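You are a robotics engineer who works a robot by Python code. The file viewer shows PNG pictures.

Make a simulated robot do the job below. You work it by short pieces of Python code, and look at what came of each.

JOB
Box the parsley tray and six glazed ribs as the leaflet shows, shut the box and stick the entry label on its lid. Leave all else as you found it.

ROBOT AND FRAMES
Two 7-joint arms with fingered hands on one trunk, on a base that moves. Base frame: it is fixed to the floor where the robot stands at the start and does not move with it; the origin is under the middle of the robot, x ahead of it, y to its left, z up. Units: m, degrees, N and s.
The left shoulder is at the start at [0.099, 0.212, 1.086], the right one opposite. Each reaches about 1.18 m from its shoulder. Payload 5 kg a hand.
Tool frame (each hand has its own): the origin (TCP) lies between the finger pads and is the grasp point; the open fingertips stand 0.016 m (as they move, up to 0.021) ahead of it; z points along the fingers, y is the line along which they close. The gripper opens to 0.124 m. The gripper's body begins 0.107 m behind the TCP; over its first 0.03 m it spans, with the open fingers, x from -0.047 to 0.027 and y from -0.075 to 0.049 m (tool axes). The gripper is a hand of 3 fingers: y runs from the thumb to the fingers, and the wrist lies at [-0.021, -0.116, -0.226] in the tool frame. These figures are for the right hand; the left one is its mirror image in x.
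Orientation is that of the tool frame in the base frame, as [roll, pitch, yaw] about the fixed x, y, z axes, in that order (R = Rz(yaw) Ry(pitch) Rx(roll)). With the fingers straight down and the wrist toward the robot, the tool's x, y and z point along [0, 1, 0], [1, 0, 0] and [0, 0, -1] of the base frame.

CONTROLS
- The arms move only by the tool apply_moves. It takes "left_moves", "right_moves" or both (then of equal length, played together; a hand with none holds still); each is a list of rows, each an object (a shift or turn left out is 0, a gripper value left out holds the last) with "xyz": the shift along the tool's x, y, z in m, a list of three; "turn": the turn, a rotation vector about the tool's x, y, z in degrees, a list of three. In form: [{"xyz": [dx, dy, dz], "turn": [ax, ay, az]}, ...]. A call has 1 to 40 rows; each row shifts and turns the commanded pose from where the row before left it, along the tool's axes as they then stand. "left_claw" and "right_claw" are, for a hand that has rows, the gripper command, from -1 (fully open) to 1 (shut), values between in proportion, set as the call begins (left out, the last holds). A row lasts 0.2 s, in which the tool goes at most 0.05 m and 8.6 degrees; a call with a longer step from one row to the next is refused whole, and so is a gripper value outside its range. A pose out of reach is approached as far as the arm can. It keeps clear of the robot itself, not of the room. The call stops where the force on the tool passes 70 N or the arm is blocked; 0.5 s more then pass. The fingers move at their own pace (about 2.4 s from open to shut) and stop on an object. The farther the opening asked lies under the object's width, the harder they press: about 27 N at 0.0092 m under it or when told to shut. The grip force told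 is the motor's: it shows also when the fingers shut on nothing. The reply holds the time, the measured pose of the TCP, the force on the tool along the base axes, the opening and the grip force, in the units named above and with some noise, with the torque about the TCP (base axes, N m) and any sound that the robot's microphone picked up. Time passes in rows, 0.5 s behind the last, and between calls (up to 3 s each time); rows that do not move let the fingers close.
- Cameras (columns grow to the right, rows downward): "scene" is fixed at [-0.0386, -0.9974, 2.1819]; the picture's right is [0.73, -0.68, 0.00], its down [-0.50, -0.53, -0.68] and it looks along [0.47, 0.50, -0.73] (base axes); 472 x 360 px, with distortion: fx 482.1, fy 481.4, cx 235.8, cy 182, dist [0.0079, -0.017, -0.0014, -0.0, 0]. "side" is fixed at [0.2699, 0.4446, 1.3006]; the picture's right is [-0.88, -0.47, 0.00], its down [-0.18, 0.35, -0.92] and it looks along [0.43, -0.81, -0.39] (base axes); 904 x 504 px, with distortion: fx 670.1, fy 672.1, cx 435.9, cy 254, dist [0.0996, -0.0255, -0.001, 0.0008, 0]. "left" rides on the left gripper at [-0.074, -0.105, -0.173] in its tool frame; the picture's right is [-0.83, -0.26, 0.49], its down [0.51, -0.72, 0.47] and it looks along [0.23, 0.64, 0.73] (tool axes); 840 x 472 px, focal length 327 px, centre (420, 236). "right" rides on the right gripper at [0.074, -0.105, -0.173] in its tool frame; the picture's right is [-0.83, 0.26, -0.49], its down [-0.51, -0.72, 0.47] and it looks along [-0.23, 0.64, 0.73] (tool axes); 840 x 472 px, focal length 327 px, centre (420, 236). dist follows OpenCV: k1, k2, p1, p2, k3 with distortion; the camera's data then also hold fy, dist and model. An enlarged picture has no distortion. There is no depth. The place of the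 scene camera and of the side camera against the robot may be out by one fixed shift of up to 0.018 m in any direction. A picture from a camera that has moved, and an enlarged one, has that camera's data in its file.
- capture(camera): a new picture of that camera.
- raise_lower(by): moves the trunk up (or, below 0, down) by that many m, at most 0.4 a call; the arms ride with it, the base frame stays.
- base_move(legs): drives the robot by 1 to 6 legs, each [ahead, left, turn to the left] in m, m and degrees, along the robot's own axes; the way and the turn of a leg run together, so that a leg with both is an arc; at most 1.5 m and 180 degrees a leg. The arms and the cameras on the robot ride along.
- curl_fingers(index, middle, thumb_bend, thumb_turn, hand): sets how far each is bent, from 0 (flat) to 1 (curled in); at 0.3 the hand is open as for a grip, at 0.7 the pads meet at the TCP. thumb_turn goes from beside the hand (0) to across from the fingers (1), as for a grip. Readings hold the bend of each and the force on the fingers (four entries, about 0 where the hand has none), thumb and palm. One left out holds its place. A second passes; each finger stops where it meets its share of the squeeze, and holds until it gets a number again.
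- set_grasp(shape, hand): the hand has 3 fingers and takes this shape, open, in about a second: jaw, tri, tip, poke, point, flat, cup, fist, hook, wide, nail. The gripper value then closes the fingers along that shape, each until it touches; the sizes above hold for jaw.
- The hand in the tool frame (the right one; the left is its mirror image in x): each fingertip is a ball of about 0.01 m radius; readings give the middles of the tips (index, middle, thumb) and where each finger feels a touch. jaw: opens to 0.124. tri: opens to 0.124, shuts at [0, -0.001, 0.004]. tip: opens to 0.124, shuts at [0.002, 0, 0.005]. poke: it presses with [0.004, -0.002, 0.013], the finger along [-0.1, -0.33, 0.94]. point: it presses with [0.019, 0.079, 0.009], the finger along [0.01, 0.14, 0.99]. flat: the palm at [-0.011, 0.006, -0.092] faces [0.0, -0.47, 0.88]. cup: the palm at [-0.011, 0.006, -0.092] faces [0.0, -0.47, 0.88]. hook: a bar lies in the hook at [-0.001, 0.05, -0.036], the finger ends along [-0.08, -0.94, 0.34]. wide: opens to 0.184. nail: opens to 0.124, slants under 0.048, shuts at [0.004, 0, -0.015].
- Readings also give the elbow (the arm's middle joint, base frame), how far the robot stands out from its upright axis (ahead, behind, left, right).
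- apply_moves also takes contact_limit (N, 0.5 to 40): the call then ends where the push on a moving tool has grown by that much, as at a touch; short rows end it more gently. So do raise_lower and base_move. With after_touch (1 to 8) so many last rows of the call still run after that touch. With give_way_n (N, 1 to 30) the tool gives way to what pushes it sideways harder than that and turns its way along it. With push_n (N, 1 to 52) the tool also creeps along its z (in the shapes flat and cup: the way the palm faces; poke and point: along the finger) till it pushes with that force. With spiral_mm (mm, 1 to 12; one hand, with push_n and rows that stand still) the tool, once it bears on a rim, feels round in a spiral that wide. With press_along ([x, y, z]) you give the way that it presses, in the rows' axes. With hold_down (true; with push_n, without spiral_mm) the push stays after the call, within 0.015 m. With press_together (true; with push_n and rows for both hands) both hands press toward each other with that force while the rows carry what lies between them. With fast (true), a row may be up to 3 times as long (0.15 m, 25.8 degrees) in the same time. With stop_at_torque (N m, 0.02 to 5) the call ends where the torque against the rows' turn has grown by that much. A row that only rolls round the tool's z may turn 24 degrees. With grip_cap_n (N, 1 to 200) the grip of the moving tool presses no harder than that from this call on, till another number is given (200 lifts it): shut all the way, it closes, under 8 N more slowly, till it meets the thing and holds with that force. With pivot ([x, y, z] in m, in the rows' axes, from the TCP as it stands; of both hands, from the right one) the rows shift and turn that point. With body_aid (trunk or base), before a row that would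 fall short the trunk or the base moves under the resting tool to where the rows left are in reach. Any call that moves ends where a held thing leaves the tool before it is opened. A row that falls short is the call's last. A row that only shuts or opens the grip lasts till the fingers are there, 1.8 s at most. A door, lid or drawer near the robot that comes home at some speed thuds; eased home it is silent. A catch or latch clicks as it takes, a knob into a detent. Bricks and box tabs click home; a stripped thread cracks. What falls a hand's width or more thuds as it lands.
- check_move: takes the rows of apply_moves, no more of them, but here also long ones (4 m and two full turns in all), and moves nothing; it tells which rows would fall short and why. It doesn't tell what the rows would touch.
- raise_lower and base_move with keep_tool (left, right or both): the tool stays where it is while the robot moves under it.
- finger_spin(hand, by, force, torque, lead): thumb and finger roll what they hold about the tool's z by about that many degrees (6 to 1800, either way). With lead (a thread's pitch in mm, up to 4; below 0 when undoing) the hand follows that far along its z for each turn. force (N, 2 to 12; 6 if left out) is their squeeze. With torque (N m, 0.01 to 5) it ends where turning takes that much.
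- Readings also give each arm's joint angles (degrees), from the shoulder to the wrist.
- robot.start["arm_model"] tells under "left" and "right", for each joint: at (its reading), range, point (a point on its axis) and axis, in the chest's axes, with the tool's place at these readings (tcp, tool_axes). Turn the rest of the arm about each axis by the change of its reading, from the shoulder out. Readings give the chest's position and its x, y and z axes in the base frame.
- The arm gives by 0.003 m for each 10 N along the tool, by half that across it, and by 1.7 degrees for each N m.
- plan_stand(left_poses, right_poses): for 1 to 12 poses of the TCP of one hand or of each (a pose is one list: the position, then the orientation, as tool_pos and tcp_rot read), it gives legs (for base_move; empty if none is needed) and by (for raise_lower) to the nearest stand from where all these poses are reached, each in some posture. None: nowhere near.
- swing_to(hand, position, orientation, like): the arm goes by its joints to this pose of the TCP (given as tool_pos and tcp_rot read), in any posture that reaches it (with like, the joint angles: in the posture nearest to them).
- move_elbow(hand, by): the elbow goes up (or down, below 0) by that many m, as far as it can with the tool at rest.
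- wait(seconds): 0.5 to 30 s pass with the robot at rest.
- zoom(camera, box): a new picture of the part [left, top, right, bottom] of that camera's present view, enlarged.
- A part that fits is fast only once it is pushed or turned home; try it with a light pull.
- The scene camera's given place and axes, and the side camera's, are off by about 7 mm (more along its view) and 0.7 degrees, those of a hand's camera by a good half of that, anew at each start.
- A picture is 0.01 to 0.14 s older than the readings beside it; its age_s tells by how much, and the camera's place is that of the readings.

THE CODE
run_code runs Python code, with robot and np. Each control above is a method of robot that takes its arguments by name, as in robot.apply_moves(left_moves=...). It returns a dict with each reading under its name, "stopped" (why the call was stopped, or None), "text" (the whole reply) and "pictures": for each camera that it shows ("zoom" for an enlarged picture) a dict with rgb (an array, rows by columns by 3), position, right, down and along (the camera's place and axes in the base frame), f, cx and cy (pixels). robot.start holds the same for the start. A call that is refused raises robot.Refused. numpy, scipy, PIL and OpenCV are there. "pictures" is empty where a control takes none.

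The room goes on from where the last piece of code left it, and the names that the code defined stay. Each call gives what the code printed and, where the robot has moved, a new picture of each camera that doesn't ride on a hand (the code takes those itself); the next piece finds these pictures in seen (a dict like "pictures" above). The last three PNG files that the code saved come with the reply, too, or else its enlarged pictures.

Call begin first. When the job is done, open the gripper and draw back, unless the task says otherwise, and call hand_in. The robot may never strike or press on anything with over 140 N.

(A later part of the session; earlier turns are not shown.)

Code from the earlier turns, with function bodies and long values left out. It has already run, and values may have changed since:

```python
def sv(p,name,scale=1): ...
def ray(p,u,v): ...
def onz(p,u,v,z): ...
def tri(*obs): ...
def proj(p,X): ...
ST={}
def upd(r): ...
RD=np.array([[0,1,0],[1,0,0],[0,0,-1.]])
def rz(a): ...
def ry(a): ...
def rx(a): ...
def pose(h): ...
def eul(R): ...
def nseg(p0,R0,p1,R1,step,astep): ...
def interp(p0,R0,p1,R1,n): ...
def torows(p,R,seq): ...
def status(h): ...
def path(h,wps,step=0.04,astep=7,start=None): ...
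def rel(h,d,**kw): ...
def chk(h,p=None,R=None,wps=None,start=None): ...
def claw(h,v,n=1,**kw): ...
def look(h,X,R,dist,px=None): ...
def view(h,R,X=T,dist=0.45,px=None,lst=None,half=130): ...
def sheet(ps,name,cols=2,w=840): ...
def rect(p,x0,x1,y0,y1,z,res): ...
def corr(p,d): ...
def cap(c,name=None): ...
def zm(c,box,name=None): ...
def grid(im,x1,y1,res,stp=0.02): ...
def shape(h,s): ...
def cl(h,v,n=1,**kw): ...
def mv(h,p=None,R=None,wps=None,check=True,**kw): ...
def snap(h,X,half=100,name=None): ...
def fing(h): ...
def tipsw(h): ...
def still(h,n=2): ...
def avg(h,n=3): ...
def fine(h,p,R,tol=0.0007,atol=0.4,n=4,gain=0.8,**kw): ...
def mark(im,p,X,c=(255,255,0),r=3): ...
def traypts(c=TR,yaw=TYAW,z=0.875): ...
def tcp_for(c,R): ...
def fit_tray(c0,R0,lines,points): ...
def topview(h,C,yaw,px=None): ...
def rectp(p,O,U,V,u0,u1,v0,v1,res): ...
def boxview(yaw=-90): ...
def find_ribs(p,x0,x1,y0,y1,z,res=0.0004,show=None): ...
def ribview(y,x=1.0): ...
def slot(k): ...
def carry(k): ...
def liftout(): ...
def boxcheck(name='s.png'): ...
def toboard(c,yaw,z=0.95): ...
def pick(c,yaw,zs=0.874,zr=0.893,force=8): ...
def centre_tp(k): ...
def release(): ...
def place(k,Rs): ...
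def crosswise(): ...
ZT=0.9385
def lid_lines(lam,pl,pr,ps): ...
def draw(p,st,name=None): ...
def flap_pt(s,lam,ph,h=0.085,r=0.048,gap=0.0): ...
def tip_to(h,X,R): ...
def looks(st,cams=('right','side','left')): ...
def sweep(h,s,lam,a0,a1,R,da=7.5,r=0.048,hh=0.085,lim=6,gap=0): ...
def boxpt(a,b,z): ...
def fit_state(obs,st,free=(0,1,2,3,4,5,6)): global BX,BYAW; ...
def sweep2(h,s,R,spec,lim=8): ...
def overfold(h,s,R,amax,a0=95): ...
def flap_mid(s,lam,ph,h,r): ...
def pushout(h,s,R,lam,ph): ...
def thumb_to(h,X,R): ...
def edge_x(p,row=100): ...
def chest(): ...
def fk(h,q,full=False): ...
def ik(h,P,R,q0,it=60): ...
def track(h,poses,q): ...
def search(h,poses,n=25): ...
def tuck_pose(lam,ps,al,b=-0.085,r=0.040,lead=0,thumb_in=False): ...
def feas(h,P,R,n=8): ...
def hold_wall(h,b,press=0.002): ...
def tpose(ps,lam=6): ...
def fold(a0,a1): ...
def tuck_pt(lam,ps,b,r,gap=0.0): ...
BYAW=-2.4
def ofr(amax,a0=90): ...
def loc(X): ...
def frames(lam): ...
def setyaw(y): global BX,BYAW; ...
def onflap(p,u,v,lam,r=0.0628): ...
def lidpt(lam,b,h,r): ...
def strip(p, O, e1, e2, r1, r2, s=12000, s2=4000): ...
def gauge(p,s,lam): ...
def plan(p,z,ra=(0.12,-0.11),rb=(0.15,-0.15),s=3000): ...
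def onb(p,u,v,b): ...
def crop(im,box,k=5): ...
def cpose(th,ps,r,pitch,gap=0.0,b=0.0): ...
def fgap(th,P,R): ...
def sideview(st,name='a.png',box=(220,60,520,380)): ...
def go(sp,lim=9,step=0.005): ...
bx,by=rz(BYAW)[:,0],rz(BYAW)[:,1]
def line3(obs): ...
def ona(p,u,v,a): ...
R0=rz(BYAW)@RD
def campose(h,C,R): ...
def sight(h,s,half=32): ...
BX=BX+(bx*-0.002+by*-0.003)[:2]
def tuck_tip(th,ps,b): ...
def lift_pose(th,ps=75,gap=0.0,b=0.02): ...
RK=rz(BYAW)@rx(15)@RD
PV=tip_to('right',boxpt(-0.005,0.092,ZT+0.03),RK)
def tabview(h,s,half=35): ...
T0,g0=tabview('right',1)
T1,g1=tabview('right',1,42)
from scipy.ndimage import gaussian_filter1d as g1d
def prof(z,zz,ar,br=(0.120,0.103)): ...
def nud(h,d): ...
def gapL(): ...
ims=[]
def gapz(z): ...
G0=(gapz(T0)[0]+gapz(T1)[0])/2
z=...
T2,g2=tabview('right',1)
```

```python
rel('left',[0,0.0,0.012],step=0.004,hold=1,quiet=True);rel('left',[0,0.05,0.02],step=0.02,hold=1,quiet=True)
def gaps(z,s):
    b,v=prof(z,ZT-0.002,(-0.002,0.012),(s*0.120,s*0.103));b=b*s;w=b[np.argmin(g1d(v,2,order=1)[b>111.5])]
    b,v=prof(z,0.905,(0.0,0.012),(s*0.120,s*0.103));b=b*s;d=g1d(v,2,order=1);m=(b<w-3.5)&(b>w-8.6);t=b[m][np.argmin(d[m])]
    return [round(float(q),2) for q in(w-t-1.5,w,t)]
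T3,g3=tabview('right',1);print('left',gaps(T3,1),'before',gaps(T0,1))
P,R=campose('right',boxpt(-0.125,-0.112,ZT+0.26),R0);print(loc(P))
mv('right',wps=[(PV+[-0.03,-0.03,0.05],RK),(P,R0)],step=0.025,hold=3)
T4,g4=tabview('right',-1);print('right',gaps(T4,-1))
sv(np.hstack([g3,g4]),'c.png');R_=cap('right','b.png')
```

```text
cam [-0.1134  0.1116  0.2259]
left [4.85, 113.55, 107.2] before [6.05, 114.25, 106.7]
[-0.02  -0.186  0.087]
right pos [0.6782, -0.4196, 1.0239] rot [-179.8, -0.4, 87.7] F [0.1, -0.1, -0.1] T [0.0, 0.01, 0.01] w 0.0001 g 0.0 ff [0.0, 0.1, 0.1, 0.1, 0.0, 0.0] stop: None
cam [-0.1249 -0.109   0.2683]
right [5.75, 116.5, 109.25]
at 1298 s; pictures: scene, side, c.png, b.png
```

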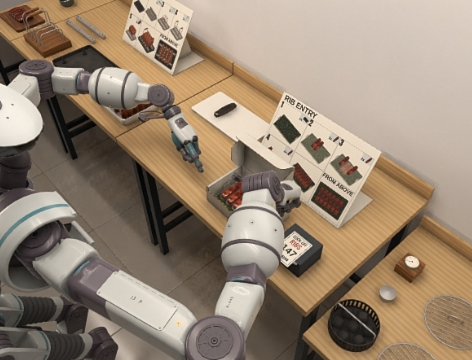

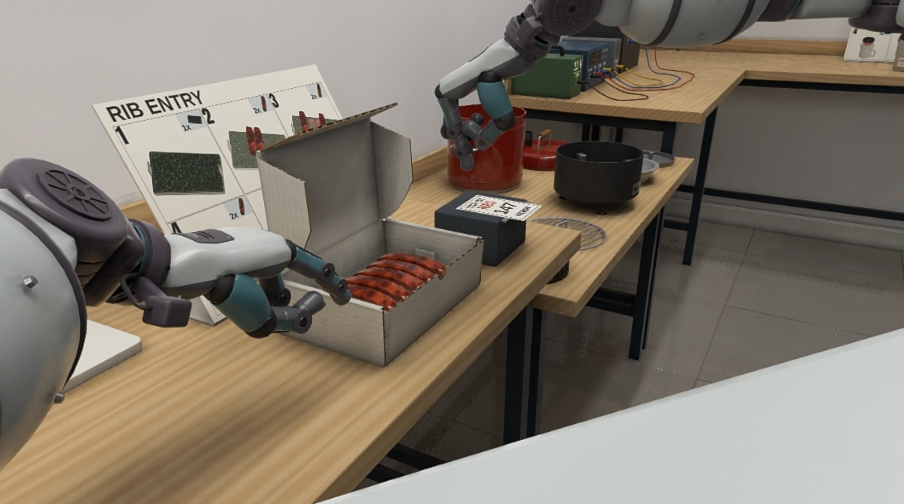

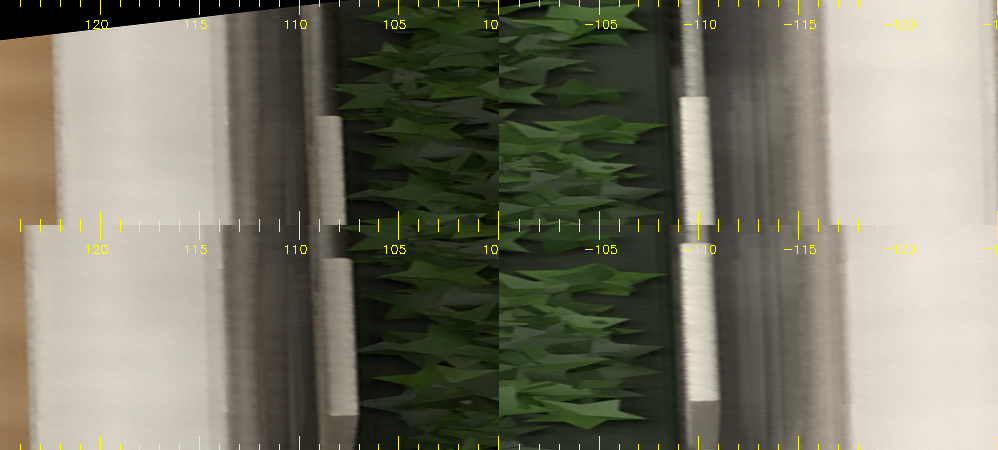

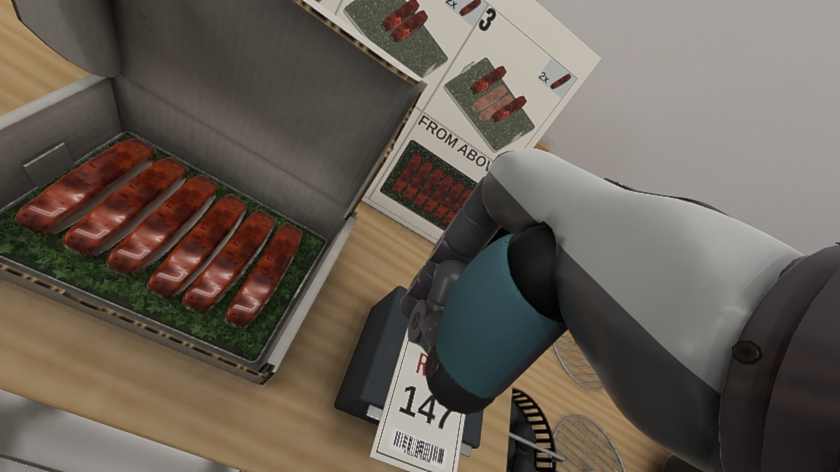

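```python
LAM=5
Zr_=snap('right',lidpt(LAM,-0.112,0.055,0.05),75);gr=gauge(Zr_,-1,LAM)
mv('right',[0.60,-0.33,1.05],R0,step=0.03,quiet=True)
shape('right','point');upd(robot.curl_fingers(hand='right',index=0));upd(robot.curl_fingers(hand='right',index=0))
RN2=rz(BYAW+10)@RD
X=lidpt(LAM,0.075,0.085,0.048)
r=mv('right',tip_to('right',X+[-0.045,-0.008,0],RN2),RN2,step=0.02,hold=1,quiet=True)
r=mv('right',tip_to('right',X,RN2),RN2,step=0.01,contact_limit=3,hold=2);print(loc(tipsw('right')[0]))
Z_=snap('right',lidpt(LAM,0.11,0.055,0.05),75,'b.png');print('cam',loc(Z_['position']))
sv(np.hstack([gauge(Z_,1,LAM),gr]),'c.png')
```

```text
right pos [0.6344, -0.1948, 0.9965] rot [-179.9, 0.1, 97.6] F [0.1, 0.4, -0.1] T [0.0, 0.01, 0.02] w 0.0664 g 0.0 ff [0.1, 0.0, 0.1, 0.1, 0.1, 0.0] stop: None
[0.0431 0.0735 0.0892]
cam [-0.1879  0.0944  0.2397]
at 1308 s; pictures: scene, side, b.png, c.png
```

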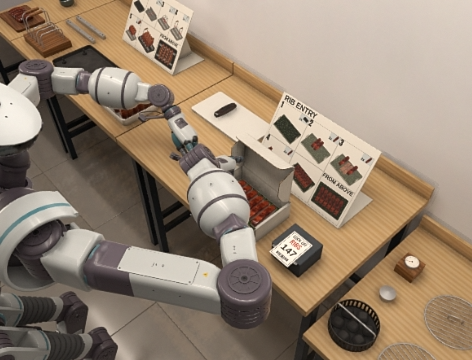

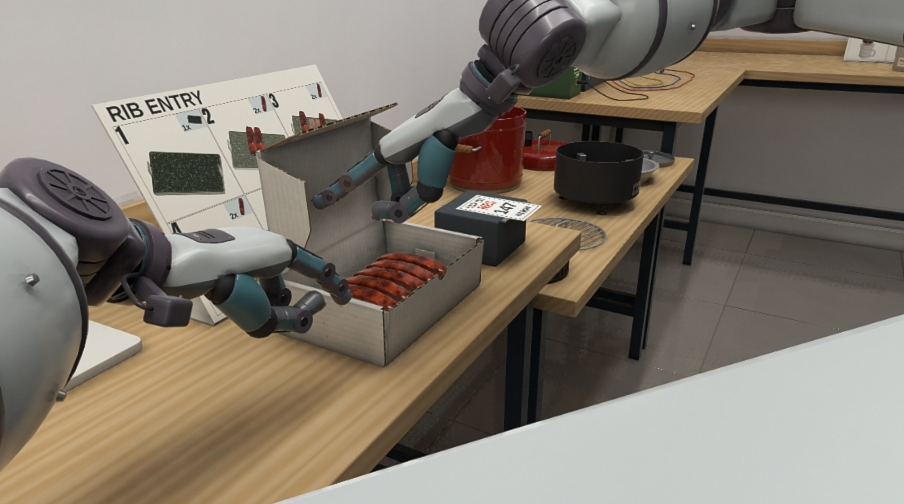

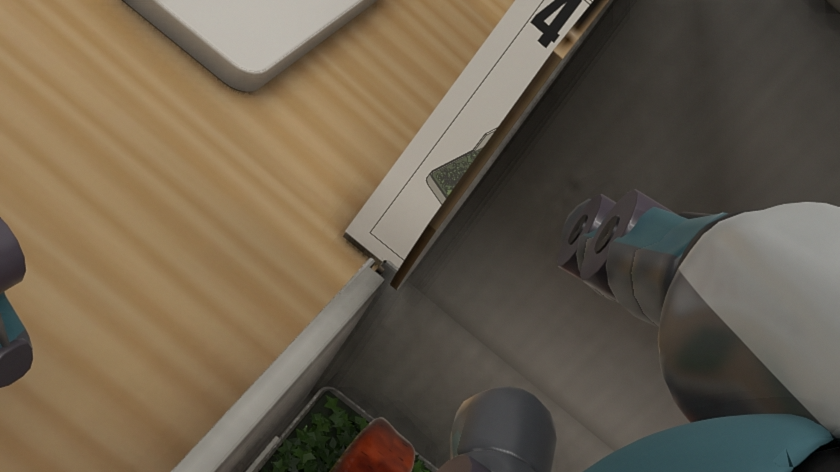

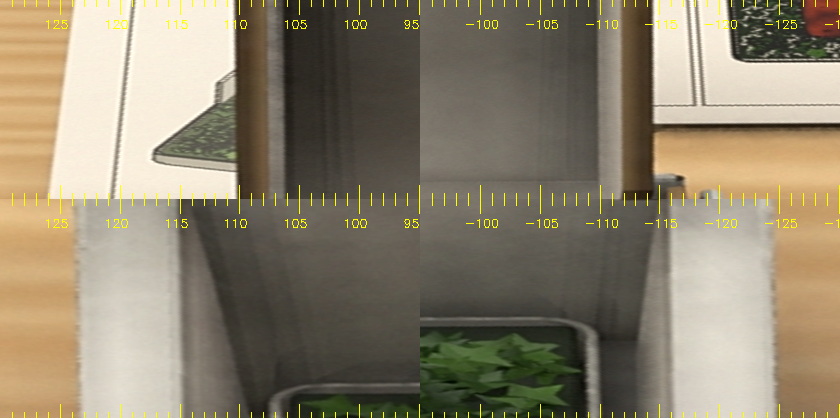

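```python
def nudgeL(b):
    r=mv('right',tip_to('right',lidpt(LAM,b,0.085,0.048),RN2),RN2,step=0.003,hold=3,quiet=True);print(loc(tipsw('right')[0]),r.get('right_touch'))
    Z1=snap('right',lidpt(LAM,0.11,0.055,0.05),75);g1=gauge(Z1,1,LAM)
    r=rel('right',-by*0.009,step=0.004,hold=3,quiet=True)
    Z2=snap('right',lidpt(LAM,0.11,0.055,0.05),75);g2=gauge(Z2,1,LAM)
    sv(np.hstack([g1,g2]),'c.png')
nudgeL(0.101)
```

```text
[0.0432 0.1021 0.0902] None
at 1312 s; pictures: scene, side, c.png
```

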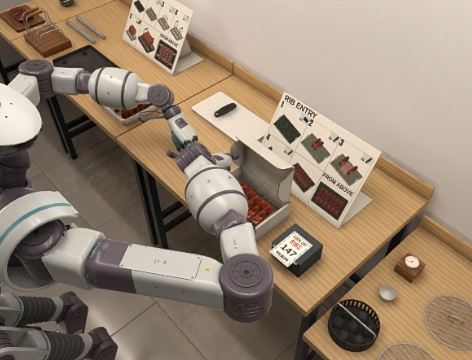

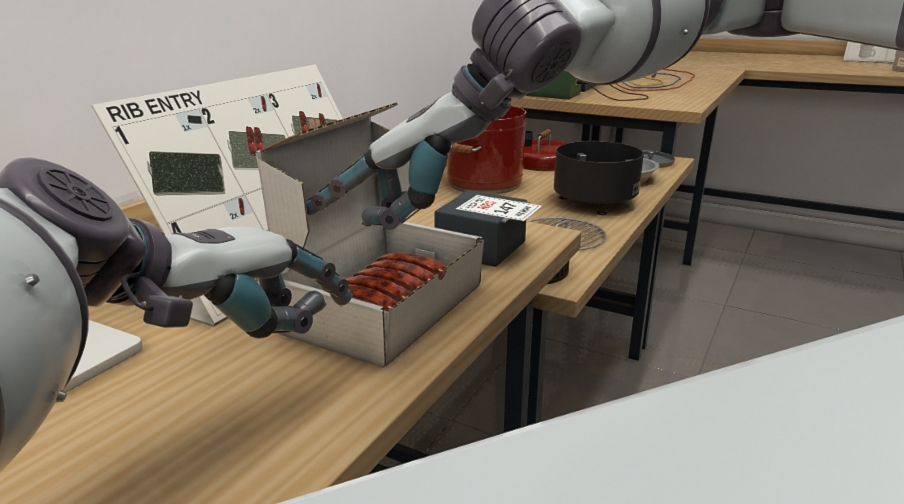

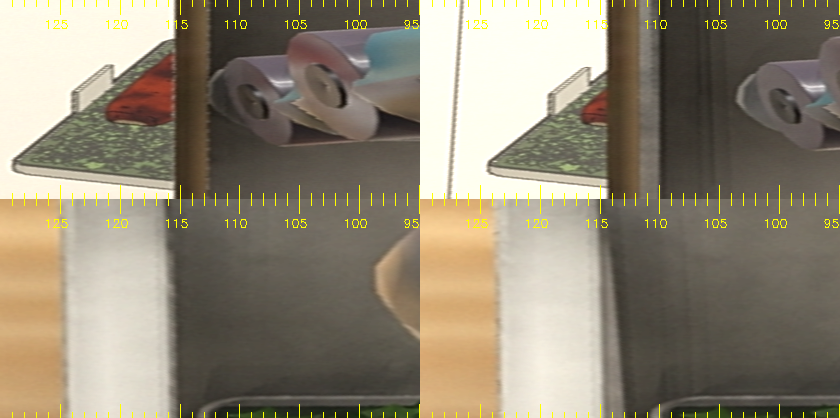

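```python
BYAW=-1.9;bx,by=rz(BYAW)[:,0],rz(BYAW)[:,1];R0=rz(BYAW)@RD;RB=rz(BYAW-90)@RD
rel('right',-bx*0.08-by*0.04,step=0.02,quiet=True)
mv('left',wps=[([0.70,0.07,1.02],RB)],step=0.03,quiet=True);shape('left','jaw')
mv('left',wps=[([0.83,0.0,1.05],RB)],step=0.03,claw=1,hold=3,quiet=True)
shape('right','jaw');cl('right',0.226,4);fing('right')
P,R=cpose(95,70,0.046,15,gap=0.008)
mv('right',wps=[([0.60,-0.24,1.19],R0),(P+[-0.02,0,0.06],R)],step=0.03,hold=1,quiet=True)
r=mv('right',P,R,step=0.008,contact_limit=3,hold=1);fine('right',P,R,tol=0.0012,n=2)
print(ST['right_joint angles'],ST['right_elbow'],ST['left_elbow'])
S_=sideview((5,87,87.5,70));R_=cap('right');sv(draw(R_,(5,87,87.5,70)),'b.png')
```

```text
jaw 0.0488 [[0.0083, 0.034, 0.005], [-0.0147, 0.033, 0.005], [0.0005, -0.0353, 0.0032]] [0.55, 0.55, 0.54, 1.0] [0.1, 0.0, 0.1, 0.0, 0.1, 0.0]
right pos [0.8062, -0.2373, 1.1222] rot [-165.1, 0.2, 88.1] F [-0.3, 0.6, -1.3] T [-0.01, -0.01, 0.0] w 0.049 g 0.1 ff [0.1, 0.1, 0.1, 0.0, 0.1, 0.0] stop: None
fine err mm [-0.0603 -0.7178  0.4729] deg 0.37 F [-0.7, -0.3, -0.1]
[130.6, 47.5, -91.4, 91.9, 83.1, -82.5, 46.8] [0.4148, -0.5409, 1.3044] [0.5163, 0.3975, 1.2605]
at 1333 s; pictures: scene, side, a.png, b.png
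```

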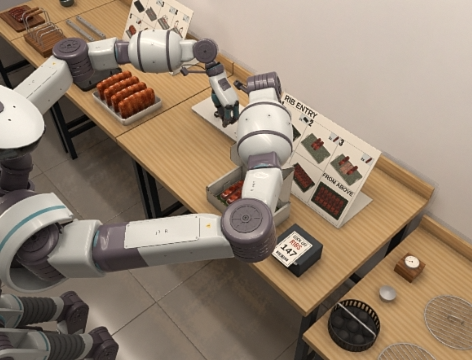

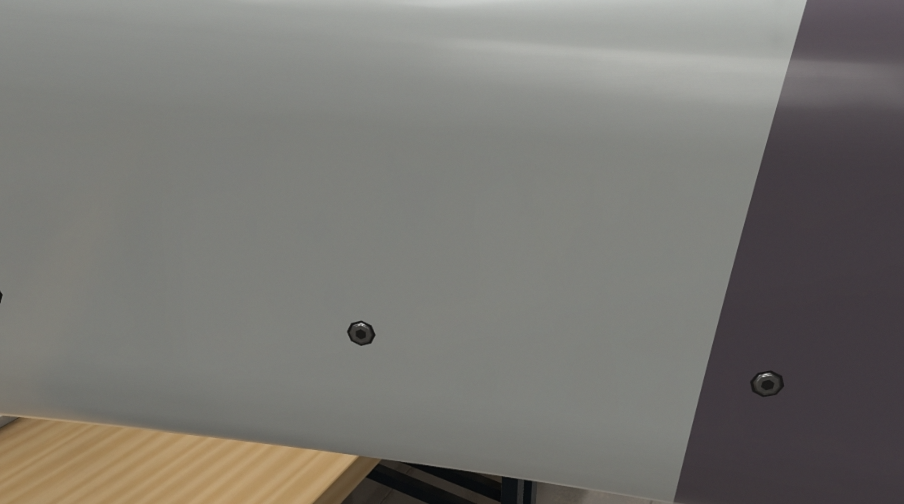

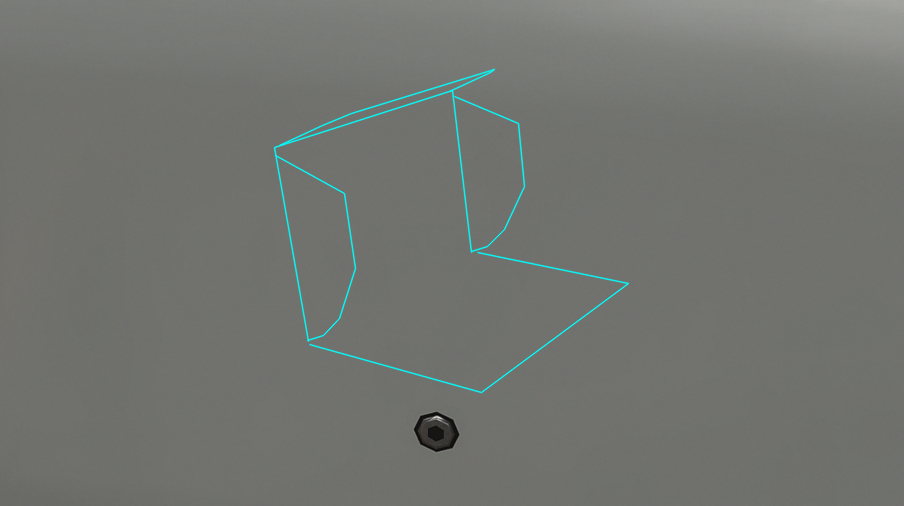

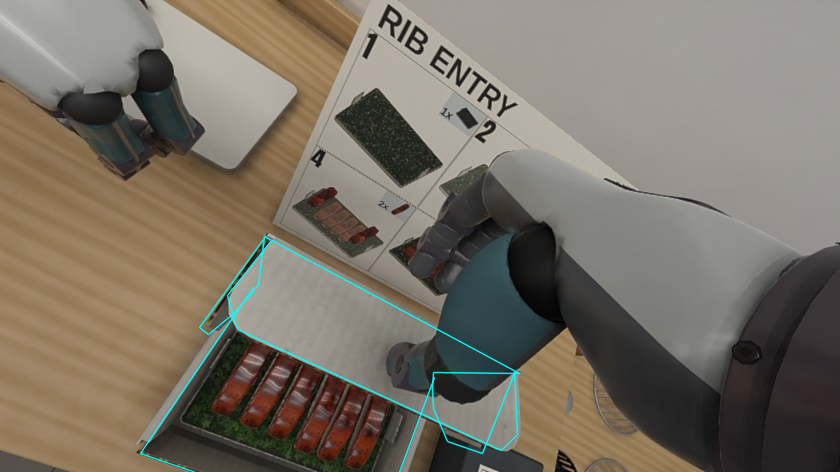

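```python
r=upd(robot.move_elbow(hand='left',by=0.15));print(ST['left_elbow'])
r=go([(95,72,0.045,15),(92,80,0.045,15),(86,86,0.045,15),(79,87,0.044,15),(70,88,0.043,14)])
if not r['stopped']:r=go([(60,88,0.041,7),(50,88,0.040,-1),(44,90,0.040,-6)])
S_=sideview((-46,87,87.5,88));R_=cap('right');sv(draw(R_,(-46,87,87.5,88)),'b.png')
```

```text
[0.4983, 0.3466, 1.4007]
right pos [0.7273, -0.2346, 1.0743] rot [-166.1, -0.1, 88.5] F [0.3, -0.8, 1.5] T [-0.04, 0.02, 0.01] w 0.048 g 0.1 ff [0.4, 0.2, 0.0, 0.0, 0.6, 0.0] stop: None
meanF [0.18, -0.13, 0.69] touch [[0.0084, 0.0264, 0.0108], None, [0.0004, -0.0314, 0.0131]] sound None
jaw 0.048 [[0.0091, 0.0325, 0.0049], [-0.0154, 0.0334, 0.005], [0.0001, -0.0355, 0.0035]] [0.55, 0.54, 0.55, 1.0] [0.4, 0.2, 0.0, 0.0, 0.6, 0.0]
right pos [0.6764, -0.2331, 1.0286] rot [173.8, -0.1, 87.9] F [-0.5, 0.1, 1.3] T [0.05, 0.0, 0.04] w 0.0466 g 0.0 ff [0.1, 0.9, 0.0, 0.0, 1.1, 0.0] stop: None
meanF [-0.04, -0.15, 1.79] touch [None, [-0.0202, 0.0299, 0.0153], [0.0006, -0.0303, 0.0129]] sound None
jaw 0.0466 [[0.0081, 0.034, 0.0046], [-0.0148, 0.0331, 0.0054], [0.0001, -0.0355, 0.0035]] [0.54, 0.55, 0.56, 1.0] [0.1, 0.9, 0.0, 0.0, 1.1, 0.0]
at 1344 s; pictures: scene, side, a.png, b.png
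```

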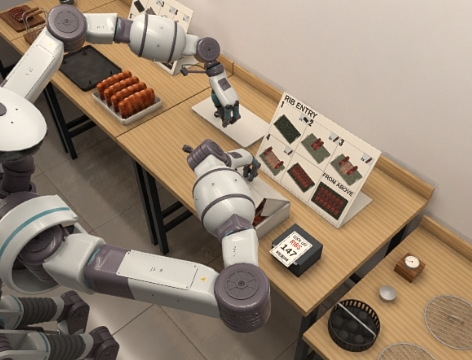

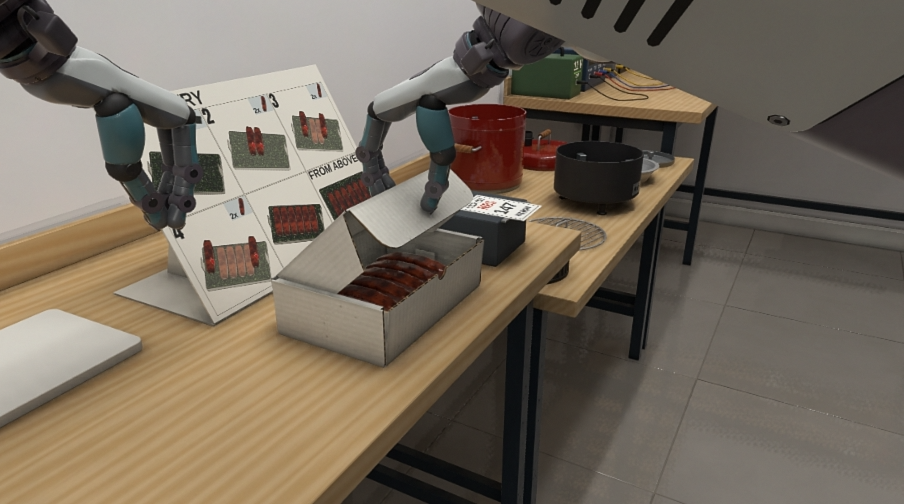

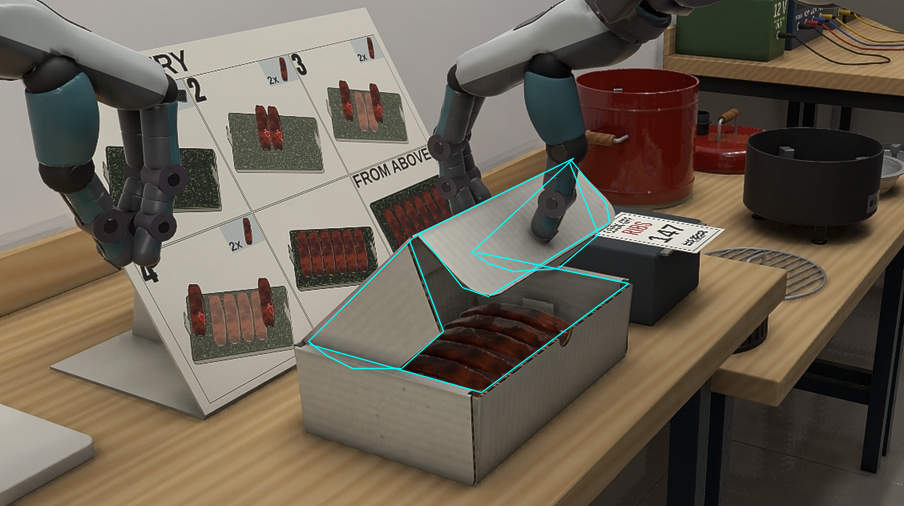

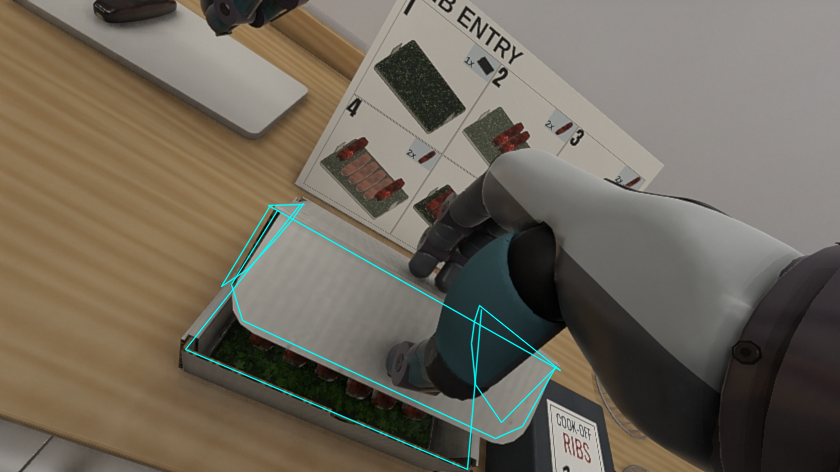

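```python
def mv2(h,*a,**k):
    for i in range(3):
        r=mv(h,*a,**k)
        if not(r['stopped'] and 'held thing' in r['stopped']):break
    return r
mv2('left',boxpt(0.122,0.20,0.93),RB,step=0.025,quiet=True)
mv2('left',boxpt(0.122,0.10,0.923),RB,step=0.02,quiet=True)
r=mv2('left',boxpt(0.122,0.0,0.921),RB,step=0.01,contact_limit=3,hold=1)
r=upd(robot.move_elbow(hand='left',by=0.15));print(ST['left_elbow'])
r=mv2('left',boxpt(0.111,0,0.922),RB,step=0.005,hold=2,quiet=True)
for i in range(8):
    print(loc(pose('left')[0]),r.get('left_mean force'),r.get('left_touch'))
    if r.get('left_mean force') and r['left_mean force'][0]>1.0:break
    r=nud('left',-bx*0.0015)
status('right')
S_=sideview((-46,87,87.5,88))
```

```text
left pos [0.8285, -0.2353, 0.9172] rot [-180.0, 0.0, -1.9] F [-0.1, -0.3, 0.7] T [0.03, 0.03, 0.02] w 0.0 g 26.9 ff [0.1, 0.1, 0.0, 0.0, 0.0, 0.0] stop: None
[0.5474, 0.1601, 1.2985]
[ 0.1097 -0.001  -0.0132] [1.19, -0.21, 0.83] None
right pos [0.6791, -0.2338, 1.029] rot [173.9, 0.0, 88.0] F [-1.4, 0.3, 0.3] T [-0.01, 0.01, 0.06] w 0.0496 g 0.0 ff [0.1, 0.1, 0.0, 0.0, 1.5, 0.0] stop: None
at 1355 s; pictures: scene, side, a.png
```

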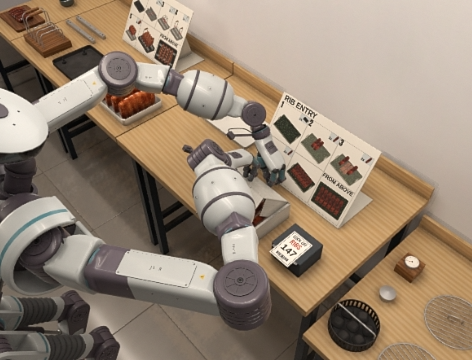

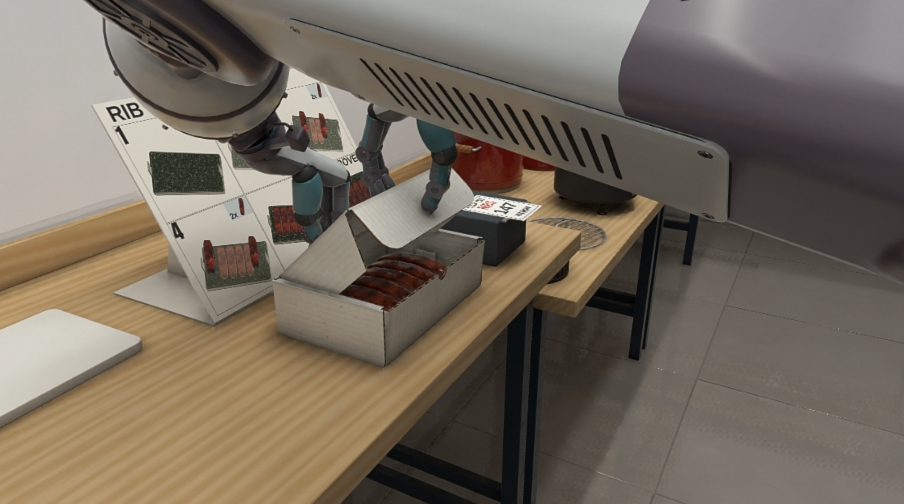

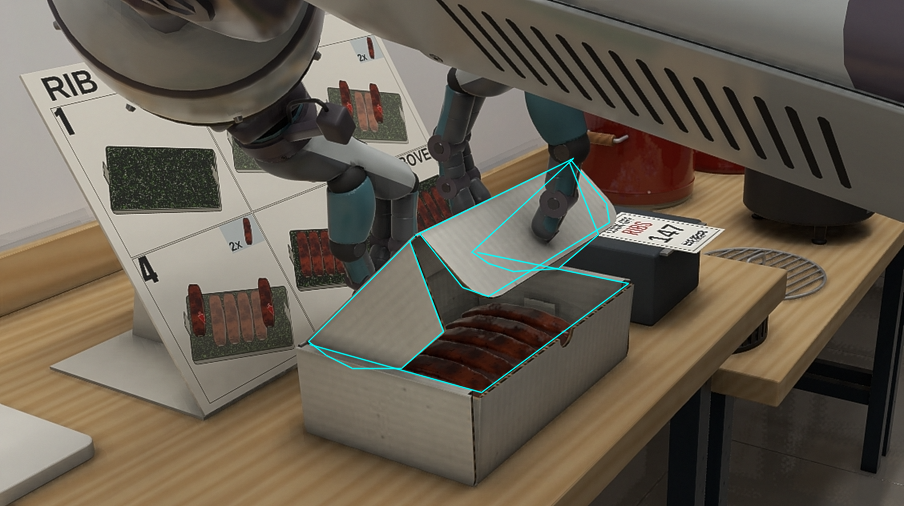

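```python
r=go([(40,94,0.039,-10),(34,99,0.038,-15),(29,104,0.038,-20),(27,105,0.038,-22),(24.5,105,0.037,-25)]);print('left',r.get('left_mean force'),r.get('left_touch'))
S_=sideview((-65.5,87,86.5,99),box=(300,190,500,330));R_=zm('right',[150,230,520,440],'b.png')
```

```text
right pos [0.6611, -0.2333, 0.9842] rot [154.9, 0.2, 88.3] F [-3.0, 1.6, 1.7] T [0.01, 0.11, 0.02] w 0.0482 g 0.2 ff [0.1, 0.0, 0.0, 0.0, 2.8, 0.1] stop: None
meanF [-2.66, 0.85, 1.6] touch [None, None, [0.0007, -0.0288, 0.0095]] sound None
jaw 0.0482 [[0.0081, 0.034, 0.0046], [-0.015, 0.0343, 0.0041], [0.0008, -0.0348, 0.0028]] [0.54, 0.54, 0.54, 1.0] [0.1, 0.0, 0.0, 0.0, 2.8, 0.1]
left [1.1, -0.13, -0.14] [[-0.0229, 0.0186, -0.0104], None, None]
at 1358 s; pictures: scene, side, a.png, b.png
```

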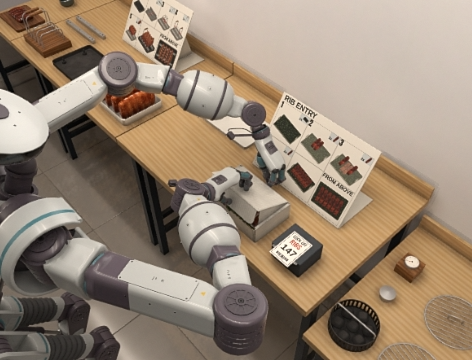

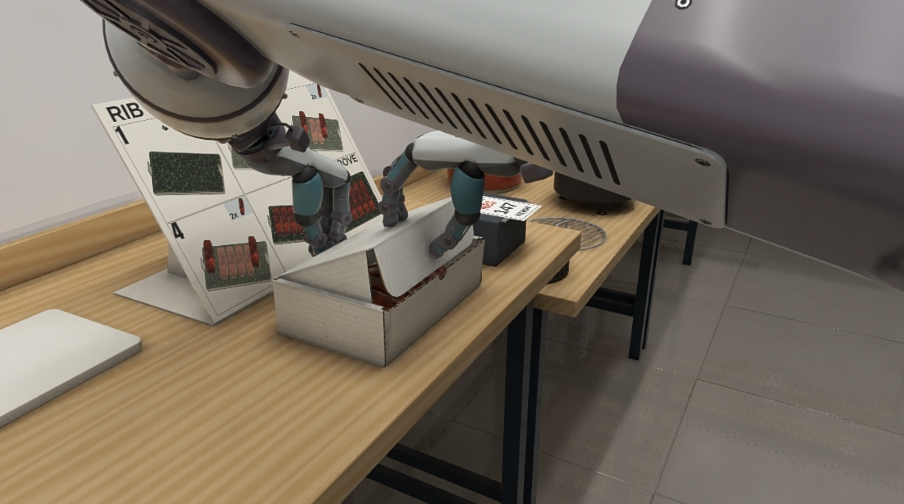

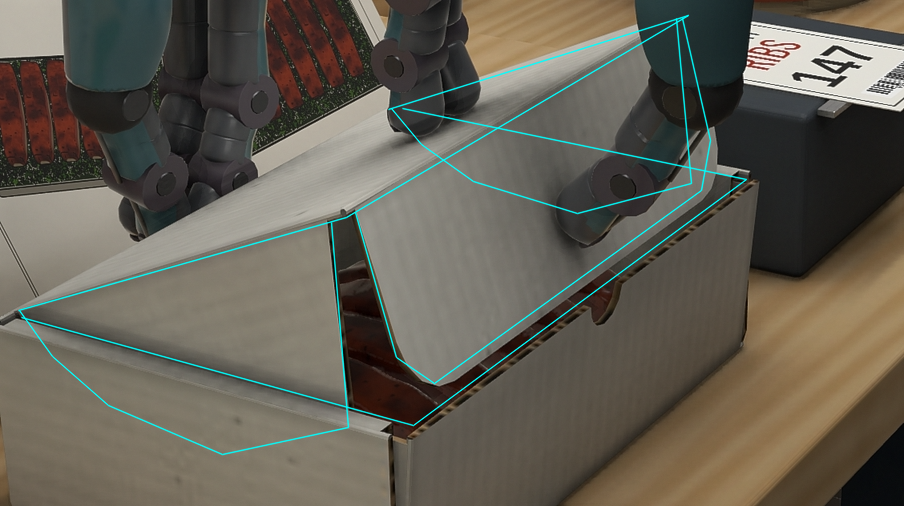

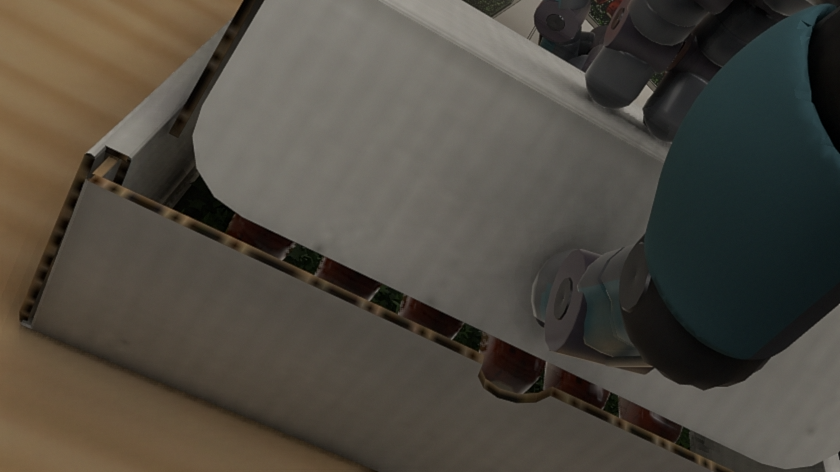

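```python
r=go([(23.5,106.5,0.037,-26),(21.5,106,0.036,-27),(18,105,0.035,-29)],lim=7,step=0.003);print('left',r.get('left_mean force'),r.get('left_touch'))
print(loc(tipsw('right')[2]),loc(tipsw('right')[1]))
S_=sideview((-72,87,86.5,98),box=(300,190,500,330));R_=zm('right',[150,230,520,440],'b.png')
```

```text
right pos [0.661, -0.2325, 0.9706] rot [151.2, -0.2, 87.8] F [-2.3, 0.3, 2.5] T [0.02, 0.09, -0.02] w 0.0481 g 0.0 ff [0.2, 0.4, 0.0, 0.0, 3.0, 0.0] stop: None
meanF [-2.57, 0.63, 1.5] touch [None, [-0.0189, 0.0286, 0.0127], [-0.0009, -0.028, 0.009]] sound None
jaw 0.0481 [[0.0081, 0.034, 0.0046], [-0.0167, 0.0343, 0.0051], [-0.0001, -0.035, 0.0038]] [0.54, 0.54, 0.54, 1.0] [0.2, 0.4, 0.0, 0.0, 3.0, 0.0]
left [0.65, -0.05, 0.35] [[-0.0231, 0.019, -0.0104], None, None]
[-0.074   0.0006  0.0119] [-0.0127 -0.0165  0.0441]
at 1360 s; pictures: scene, side, a.png, b.png
```

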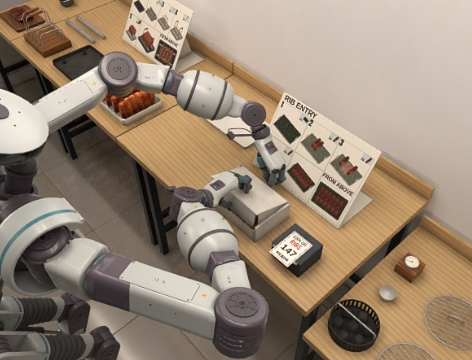

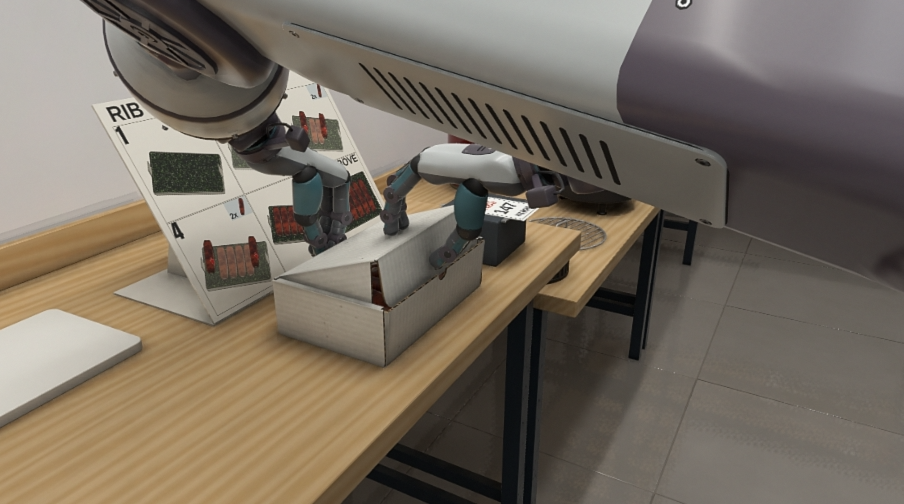

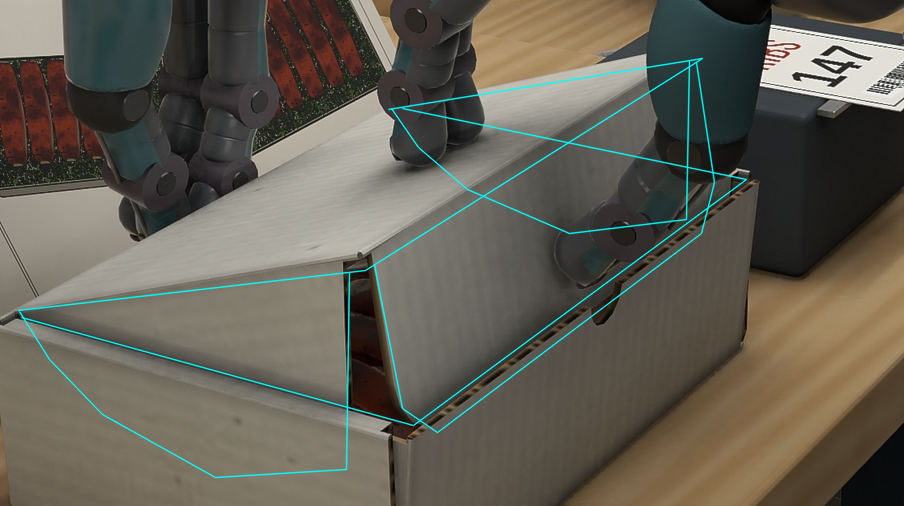

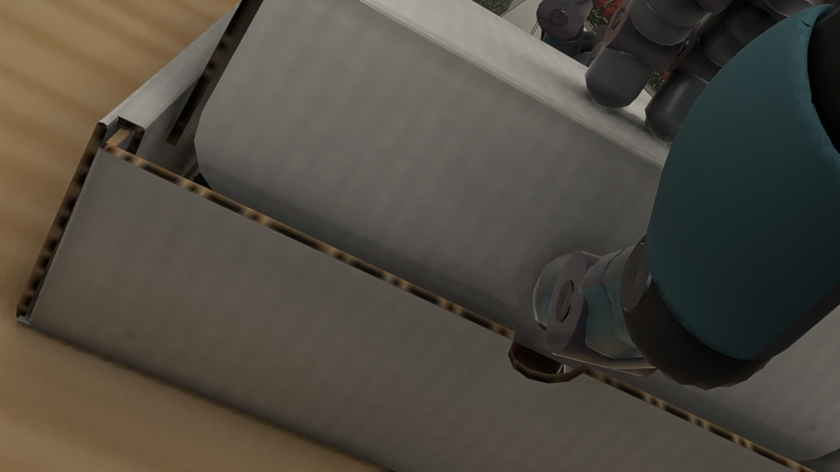

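```python
FM=np.mean(ST['right_fingertips'][:2],axis=0);p_,R=pose('right');F0=p_+R@FM;print(loc(F0))
def fpose(F,pitch):
    R=rz(BYAW)@ry(pitch)@RD;return np.array(F)-R@FM,R
r=mv2('right',wps=[fpose(F0+[0,0,-0.001],-23),fpose(F0+[0,0,-0.001],-16),fpose(F0+[0,0,-0.001],-8)],step=0.005,astep=3,contact_limit=9,hold=3)
print(r.get('right_mean force'),r.get('right_touch'),r.get('left_mean force'),loc(tipsw('right')[2]))
r=upd(robot.curl_fingers(hand='right',thumb_bend=0.3));fing('right');print(loc(tipsw('right')[2]),loc(tipsw('right')[0]),loc(tipsw('right')[1]))
S_=sideview((-72,87,86.5,95),box=(300,190,500,330));R_=zm('right',[150,230,520,440],'b.png')
```

```text
[-0.0129 -0.0041  0.0443]
right pos [0.6594, -0.2308, 0.9827] rot [171.6, 0.0, 88.5] F [0.9, -1.1, 2.2] T [-0.04, -0.12, 0.0] w 0.046 g 0.0 ff [0.0, 3.0, 0.0, 0.1, 0.0, 0.0] stop: None
[1.03, -0.28, 1.49] [None, [-0.0143, 0.0295, 0.0164], None] [0.42, 0.06, 0.09] [-0.0809  0.0018  0.0353]
fingers 0.0906 [[0.0081, 0.034, 0.0046], [-0.016, 0.033, 0.0051], [-0.0069, -0.0715, 0.0016]] [0.54, 0.55, 0.33, 1.0] [0.1, 2.5, 0.0, 0.0, 0.0, 0.0]
[-0.1174 -0.0049  0.0318] [-0.0127  0.0108  0.0445] [-0.0134 -0.0133  0.0438]
at 1364 s; pictures: scene, side, a.png, b.png
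```

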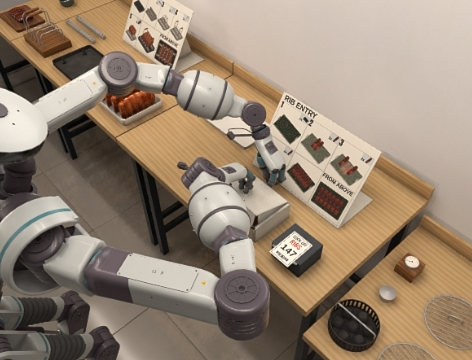

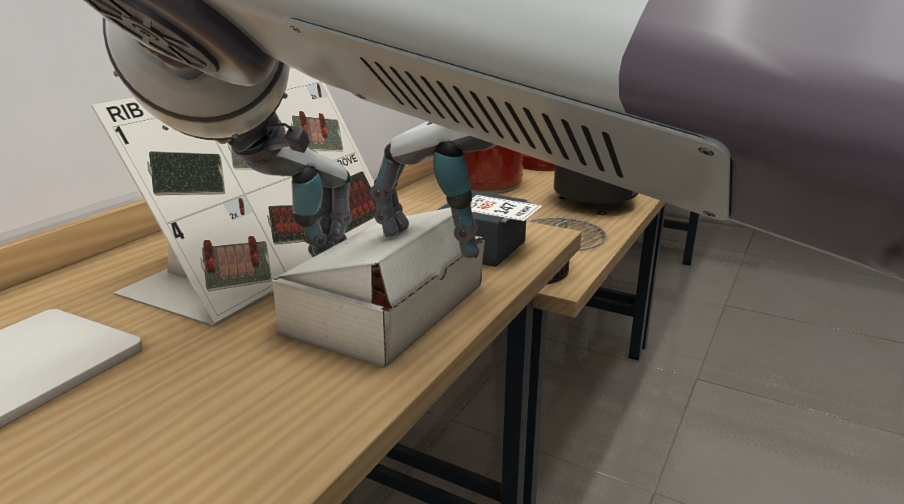

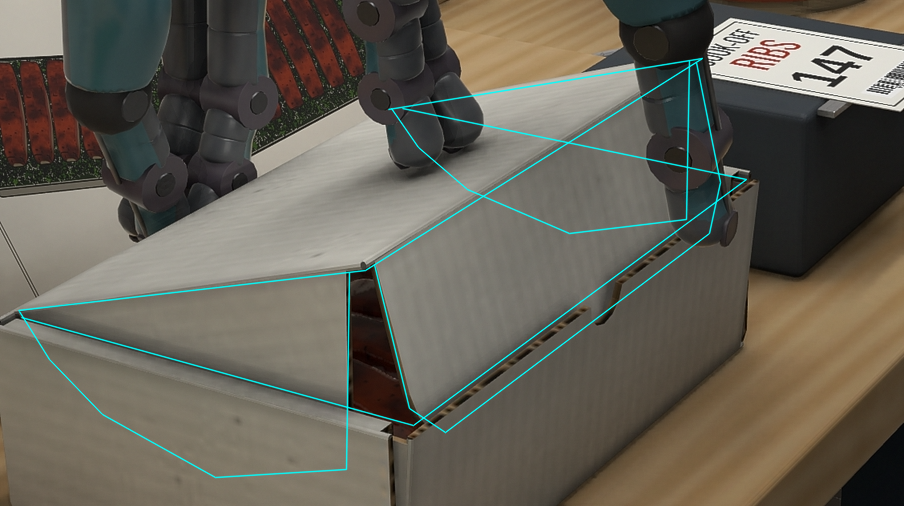

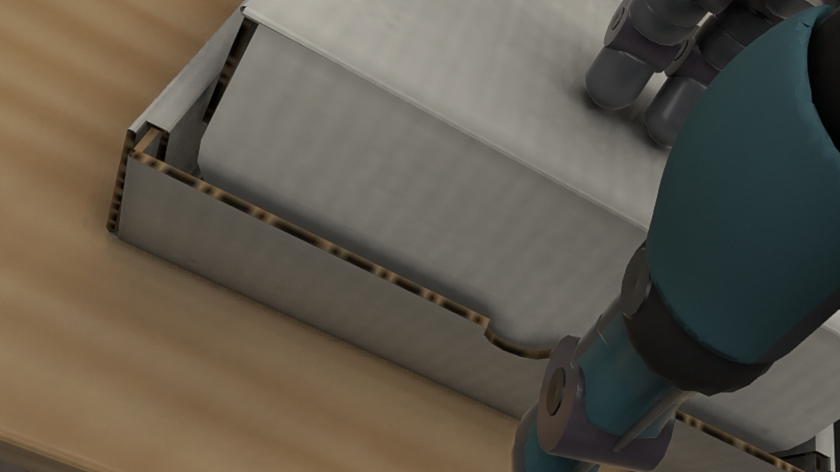

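```python
def lidF(th,h=0.105,off=0.0122,b=-0.002):
    H,u,n,by=frames(th-90);return H+u*h-n*off+by*b
print(loc(lidF(18)))
r=mv2('right',wps=[fpose(lidF(t),p) for t,p in[(15,-7),(11,-5),(7,-3),(3,-2)]],step=0.003,contact_limit=10,hold=3)
print(r.get('right_mean force'),r.get('right_touch'),r.get('left_mean force'),loc(tipsw('right')[1]));print([l for l in r['text'].split('\n') if not l.startswith(('left','right','chest'))])
S_=sideview((-87,87,86.5,88),box=(300,190,500,330));R_=zm('right',[150,230,520,440],'b.png')
```

```text
[-0.0126 -0.002   0.044 ]
right pos [0.6514, -0.2324, 0.9599] rot [178.3, 0.2, 87.6] F [0.5, 0.7, 2.4] T [0.0, -0.1, 0.0] w 0.0914 g 1.0 ff [0.0, 2.7, 0.0, 0.0, 0.0, 0.1] stop: None
[1.09, 0.2, 2.63] [None, [-0.0099, 0.0302, 0.016], None] [0.54, -0.11, 0.12] [-0.0218 -0.0161  0.0173]
['time: 1366.9', 'trunk travel left (down, up): [-0.41, 0.154]', 'robot x, y, heading: [-0.0009, -0.001, 0.2]', 'stands out: [0.91, 0.269, 0.289, 0.712]']
at 1367 s; pictures: scene, side, a.png, b.png
```

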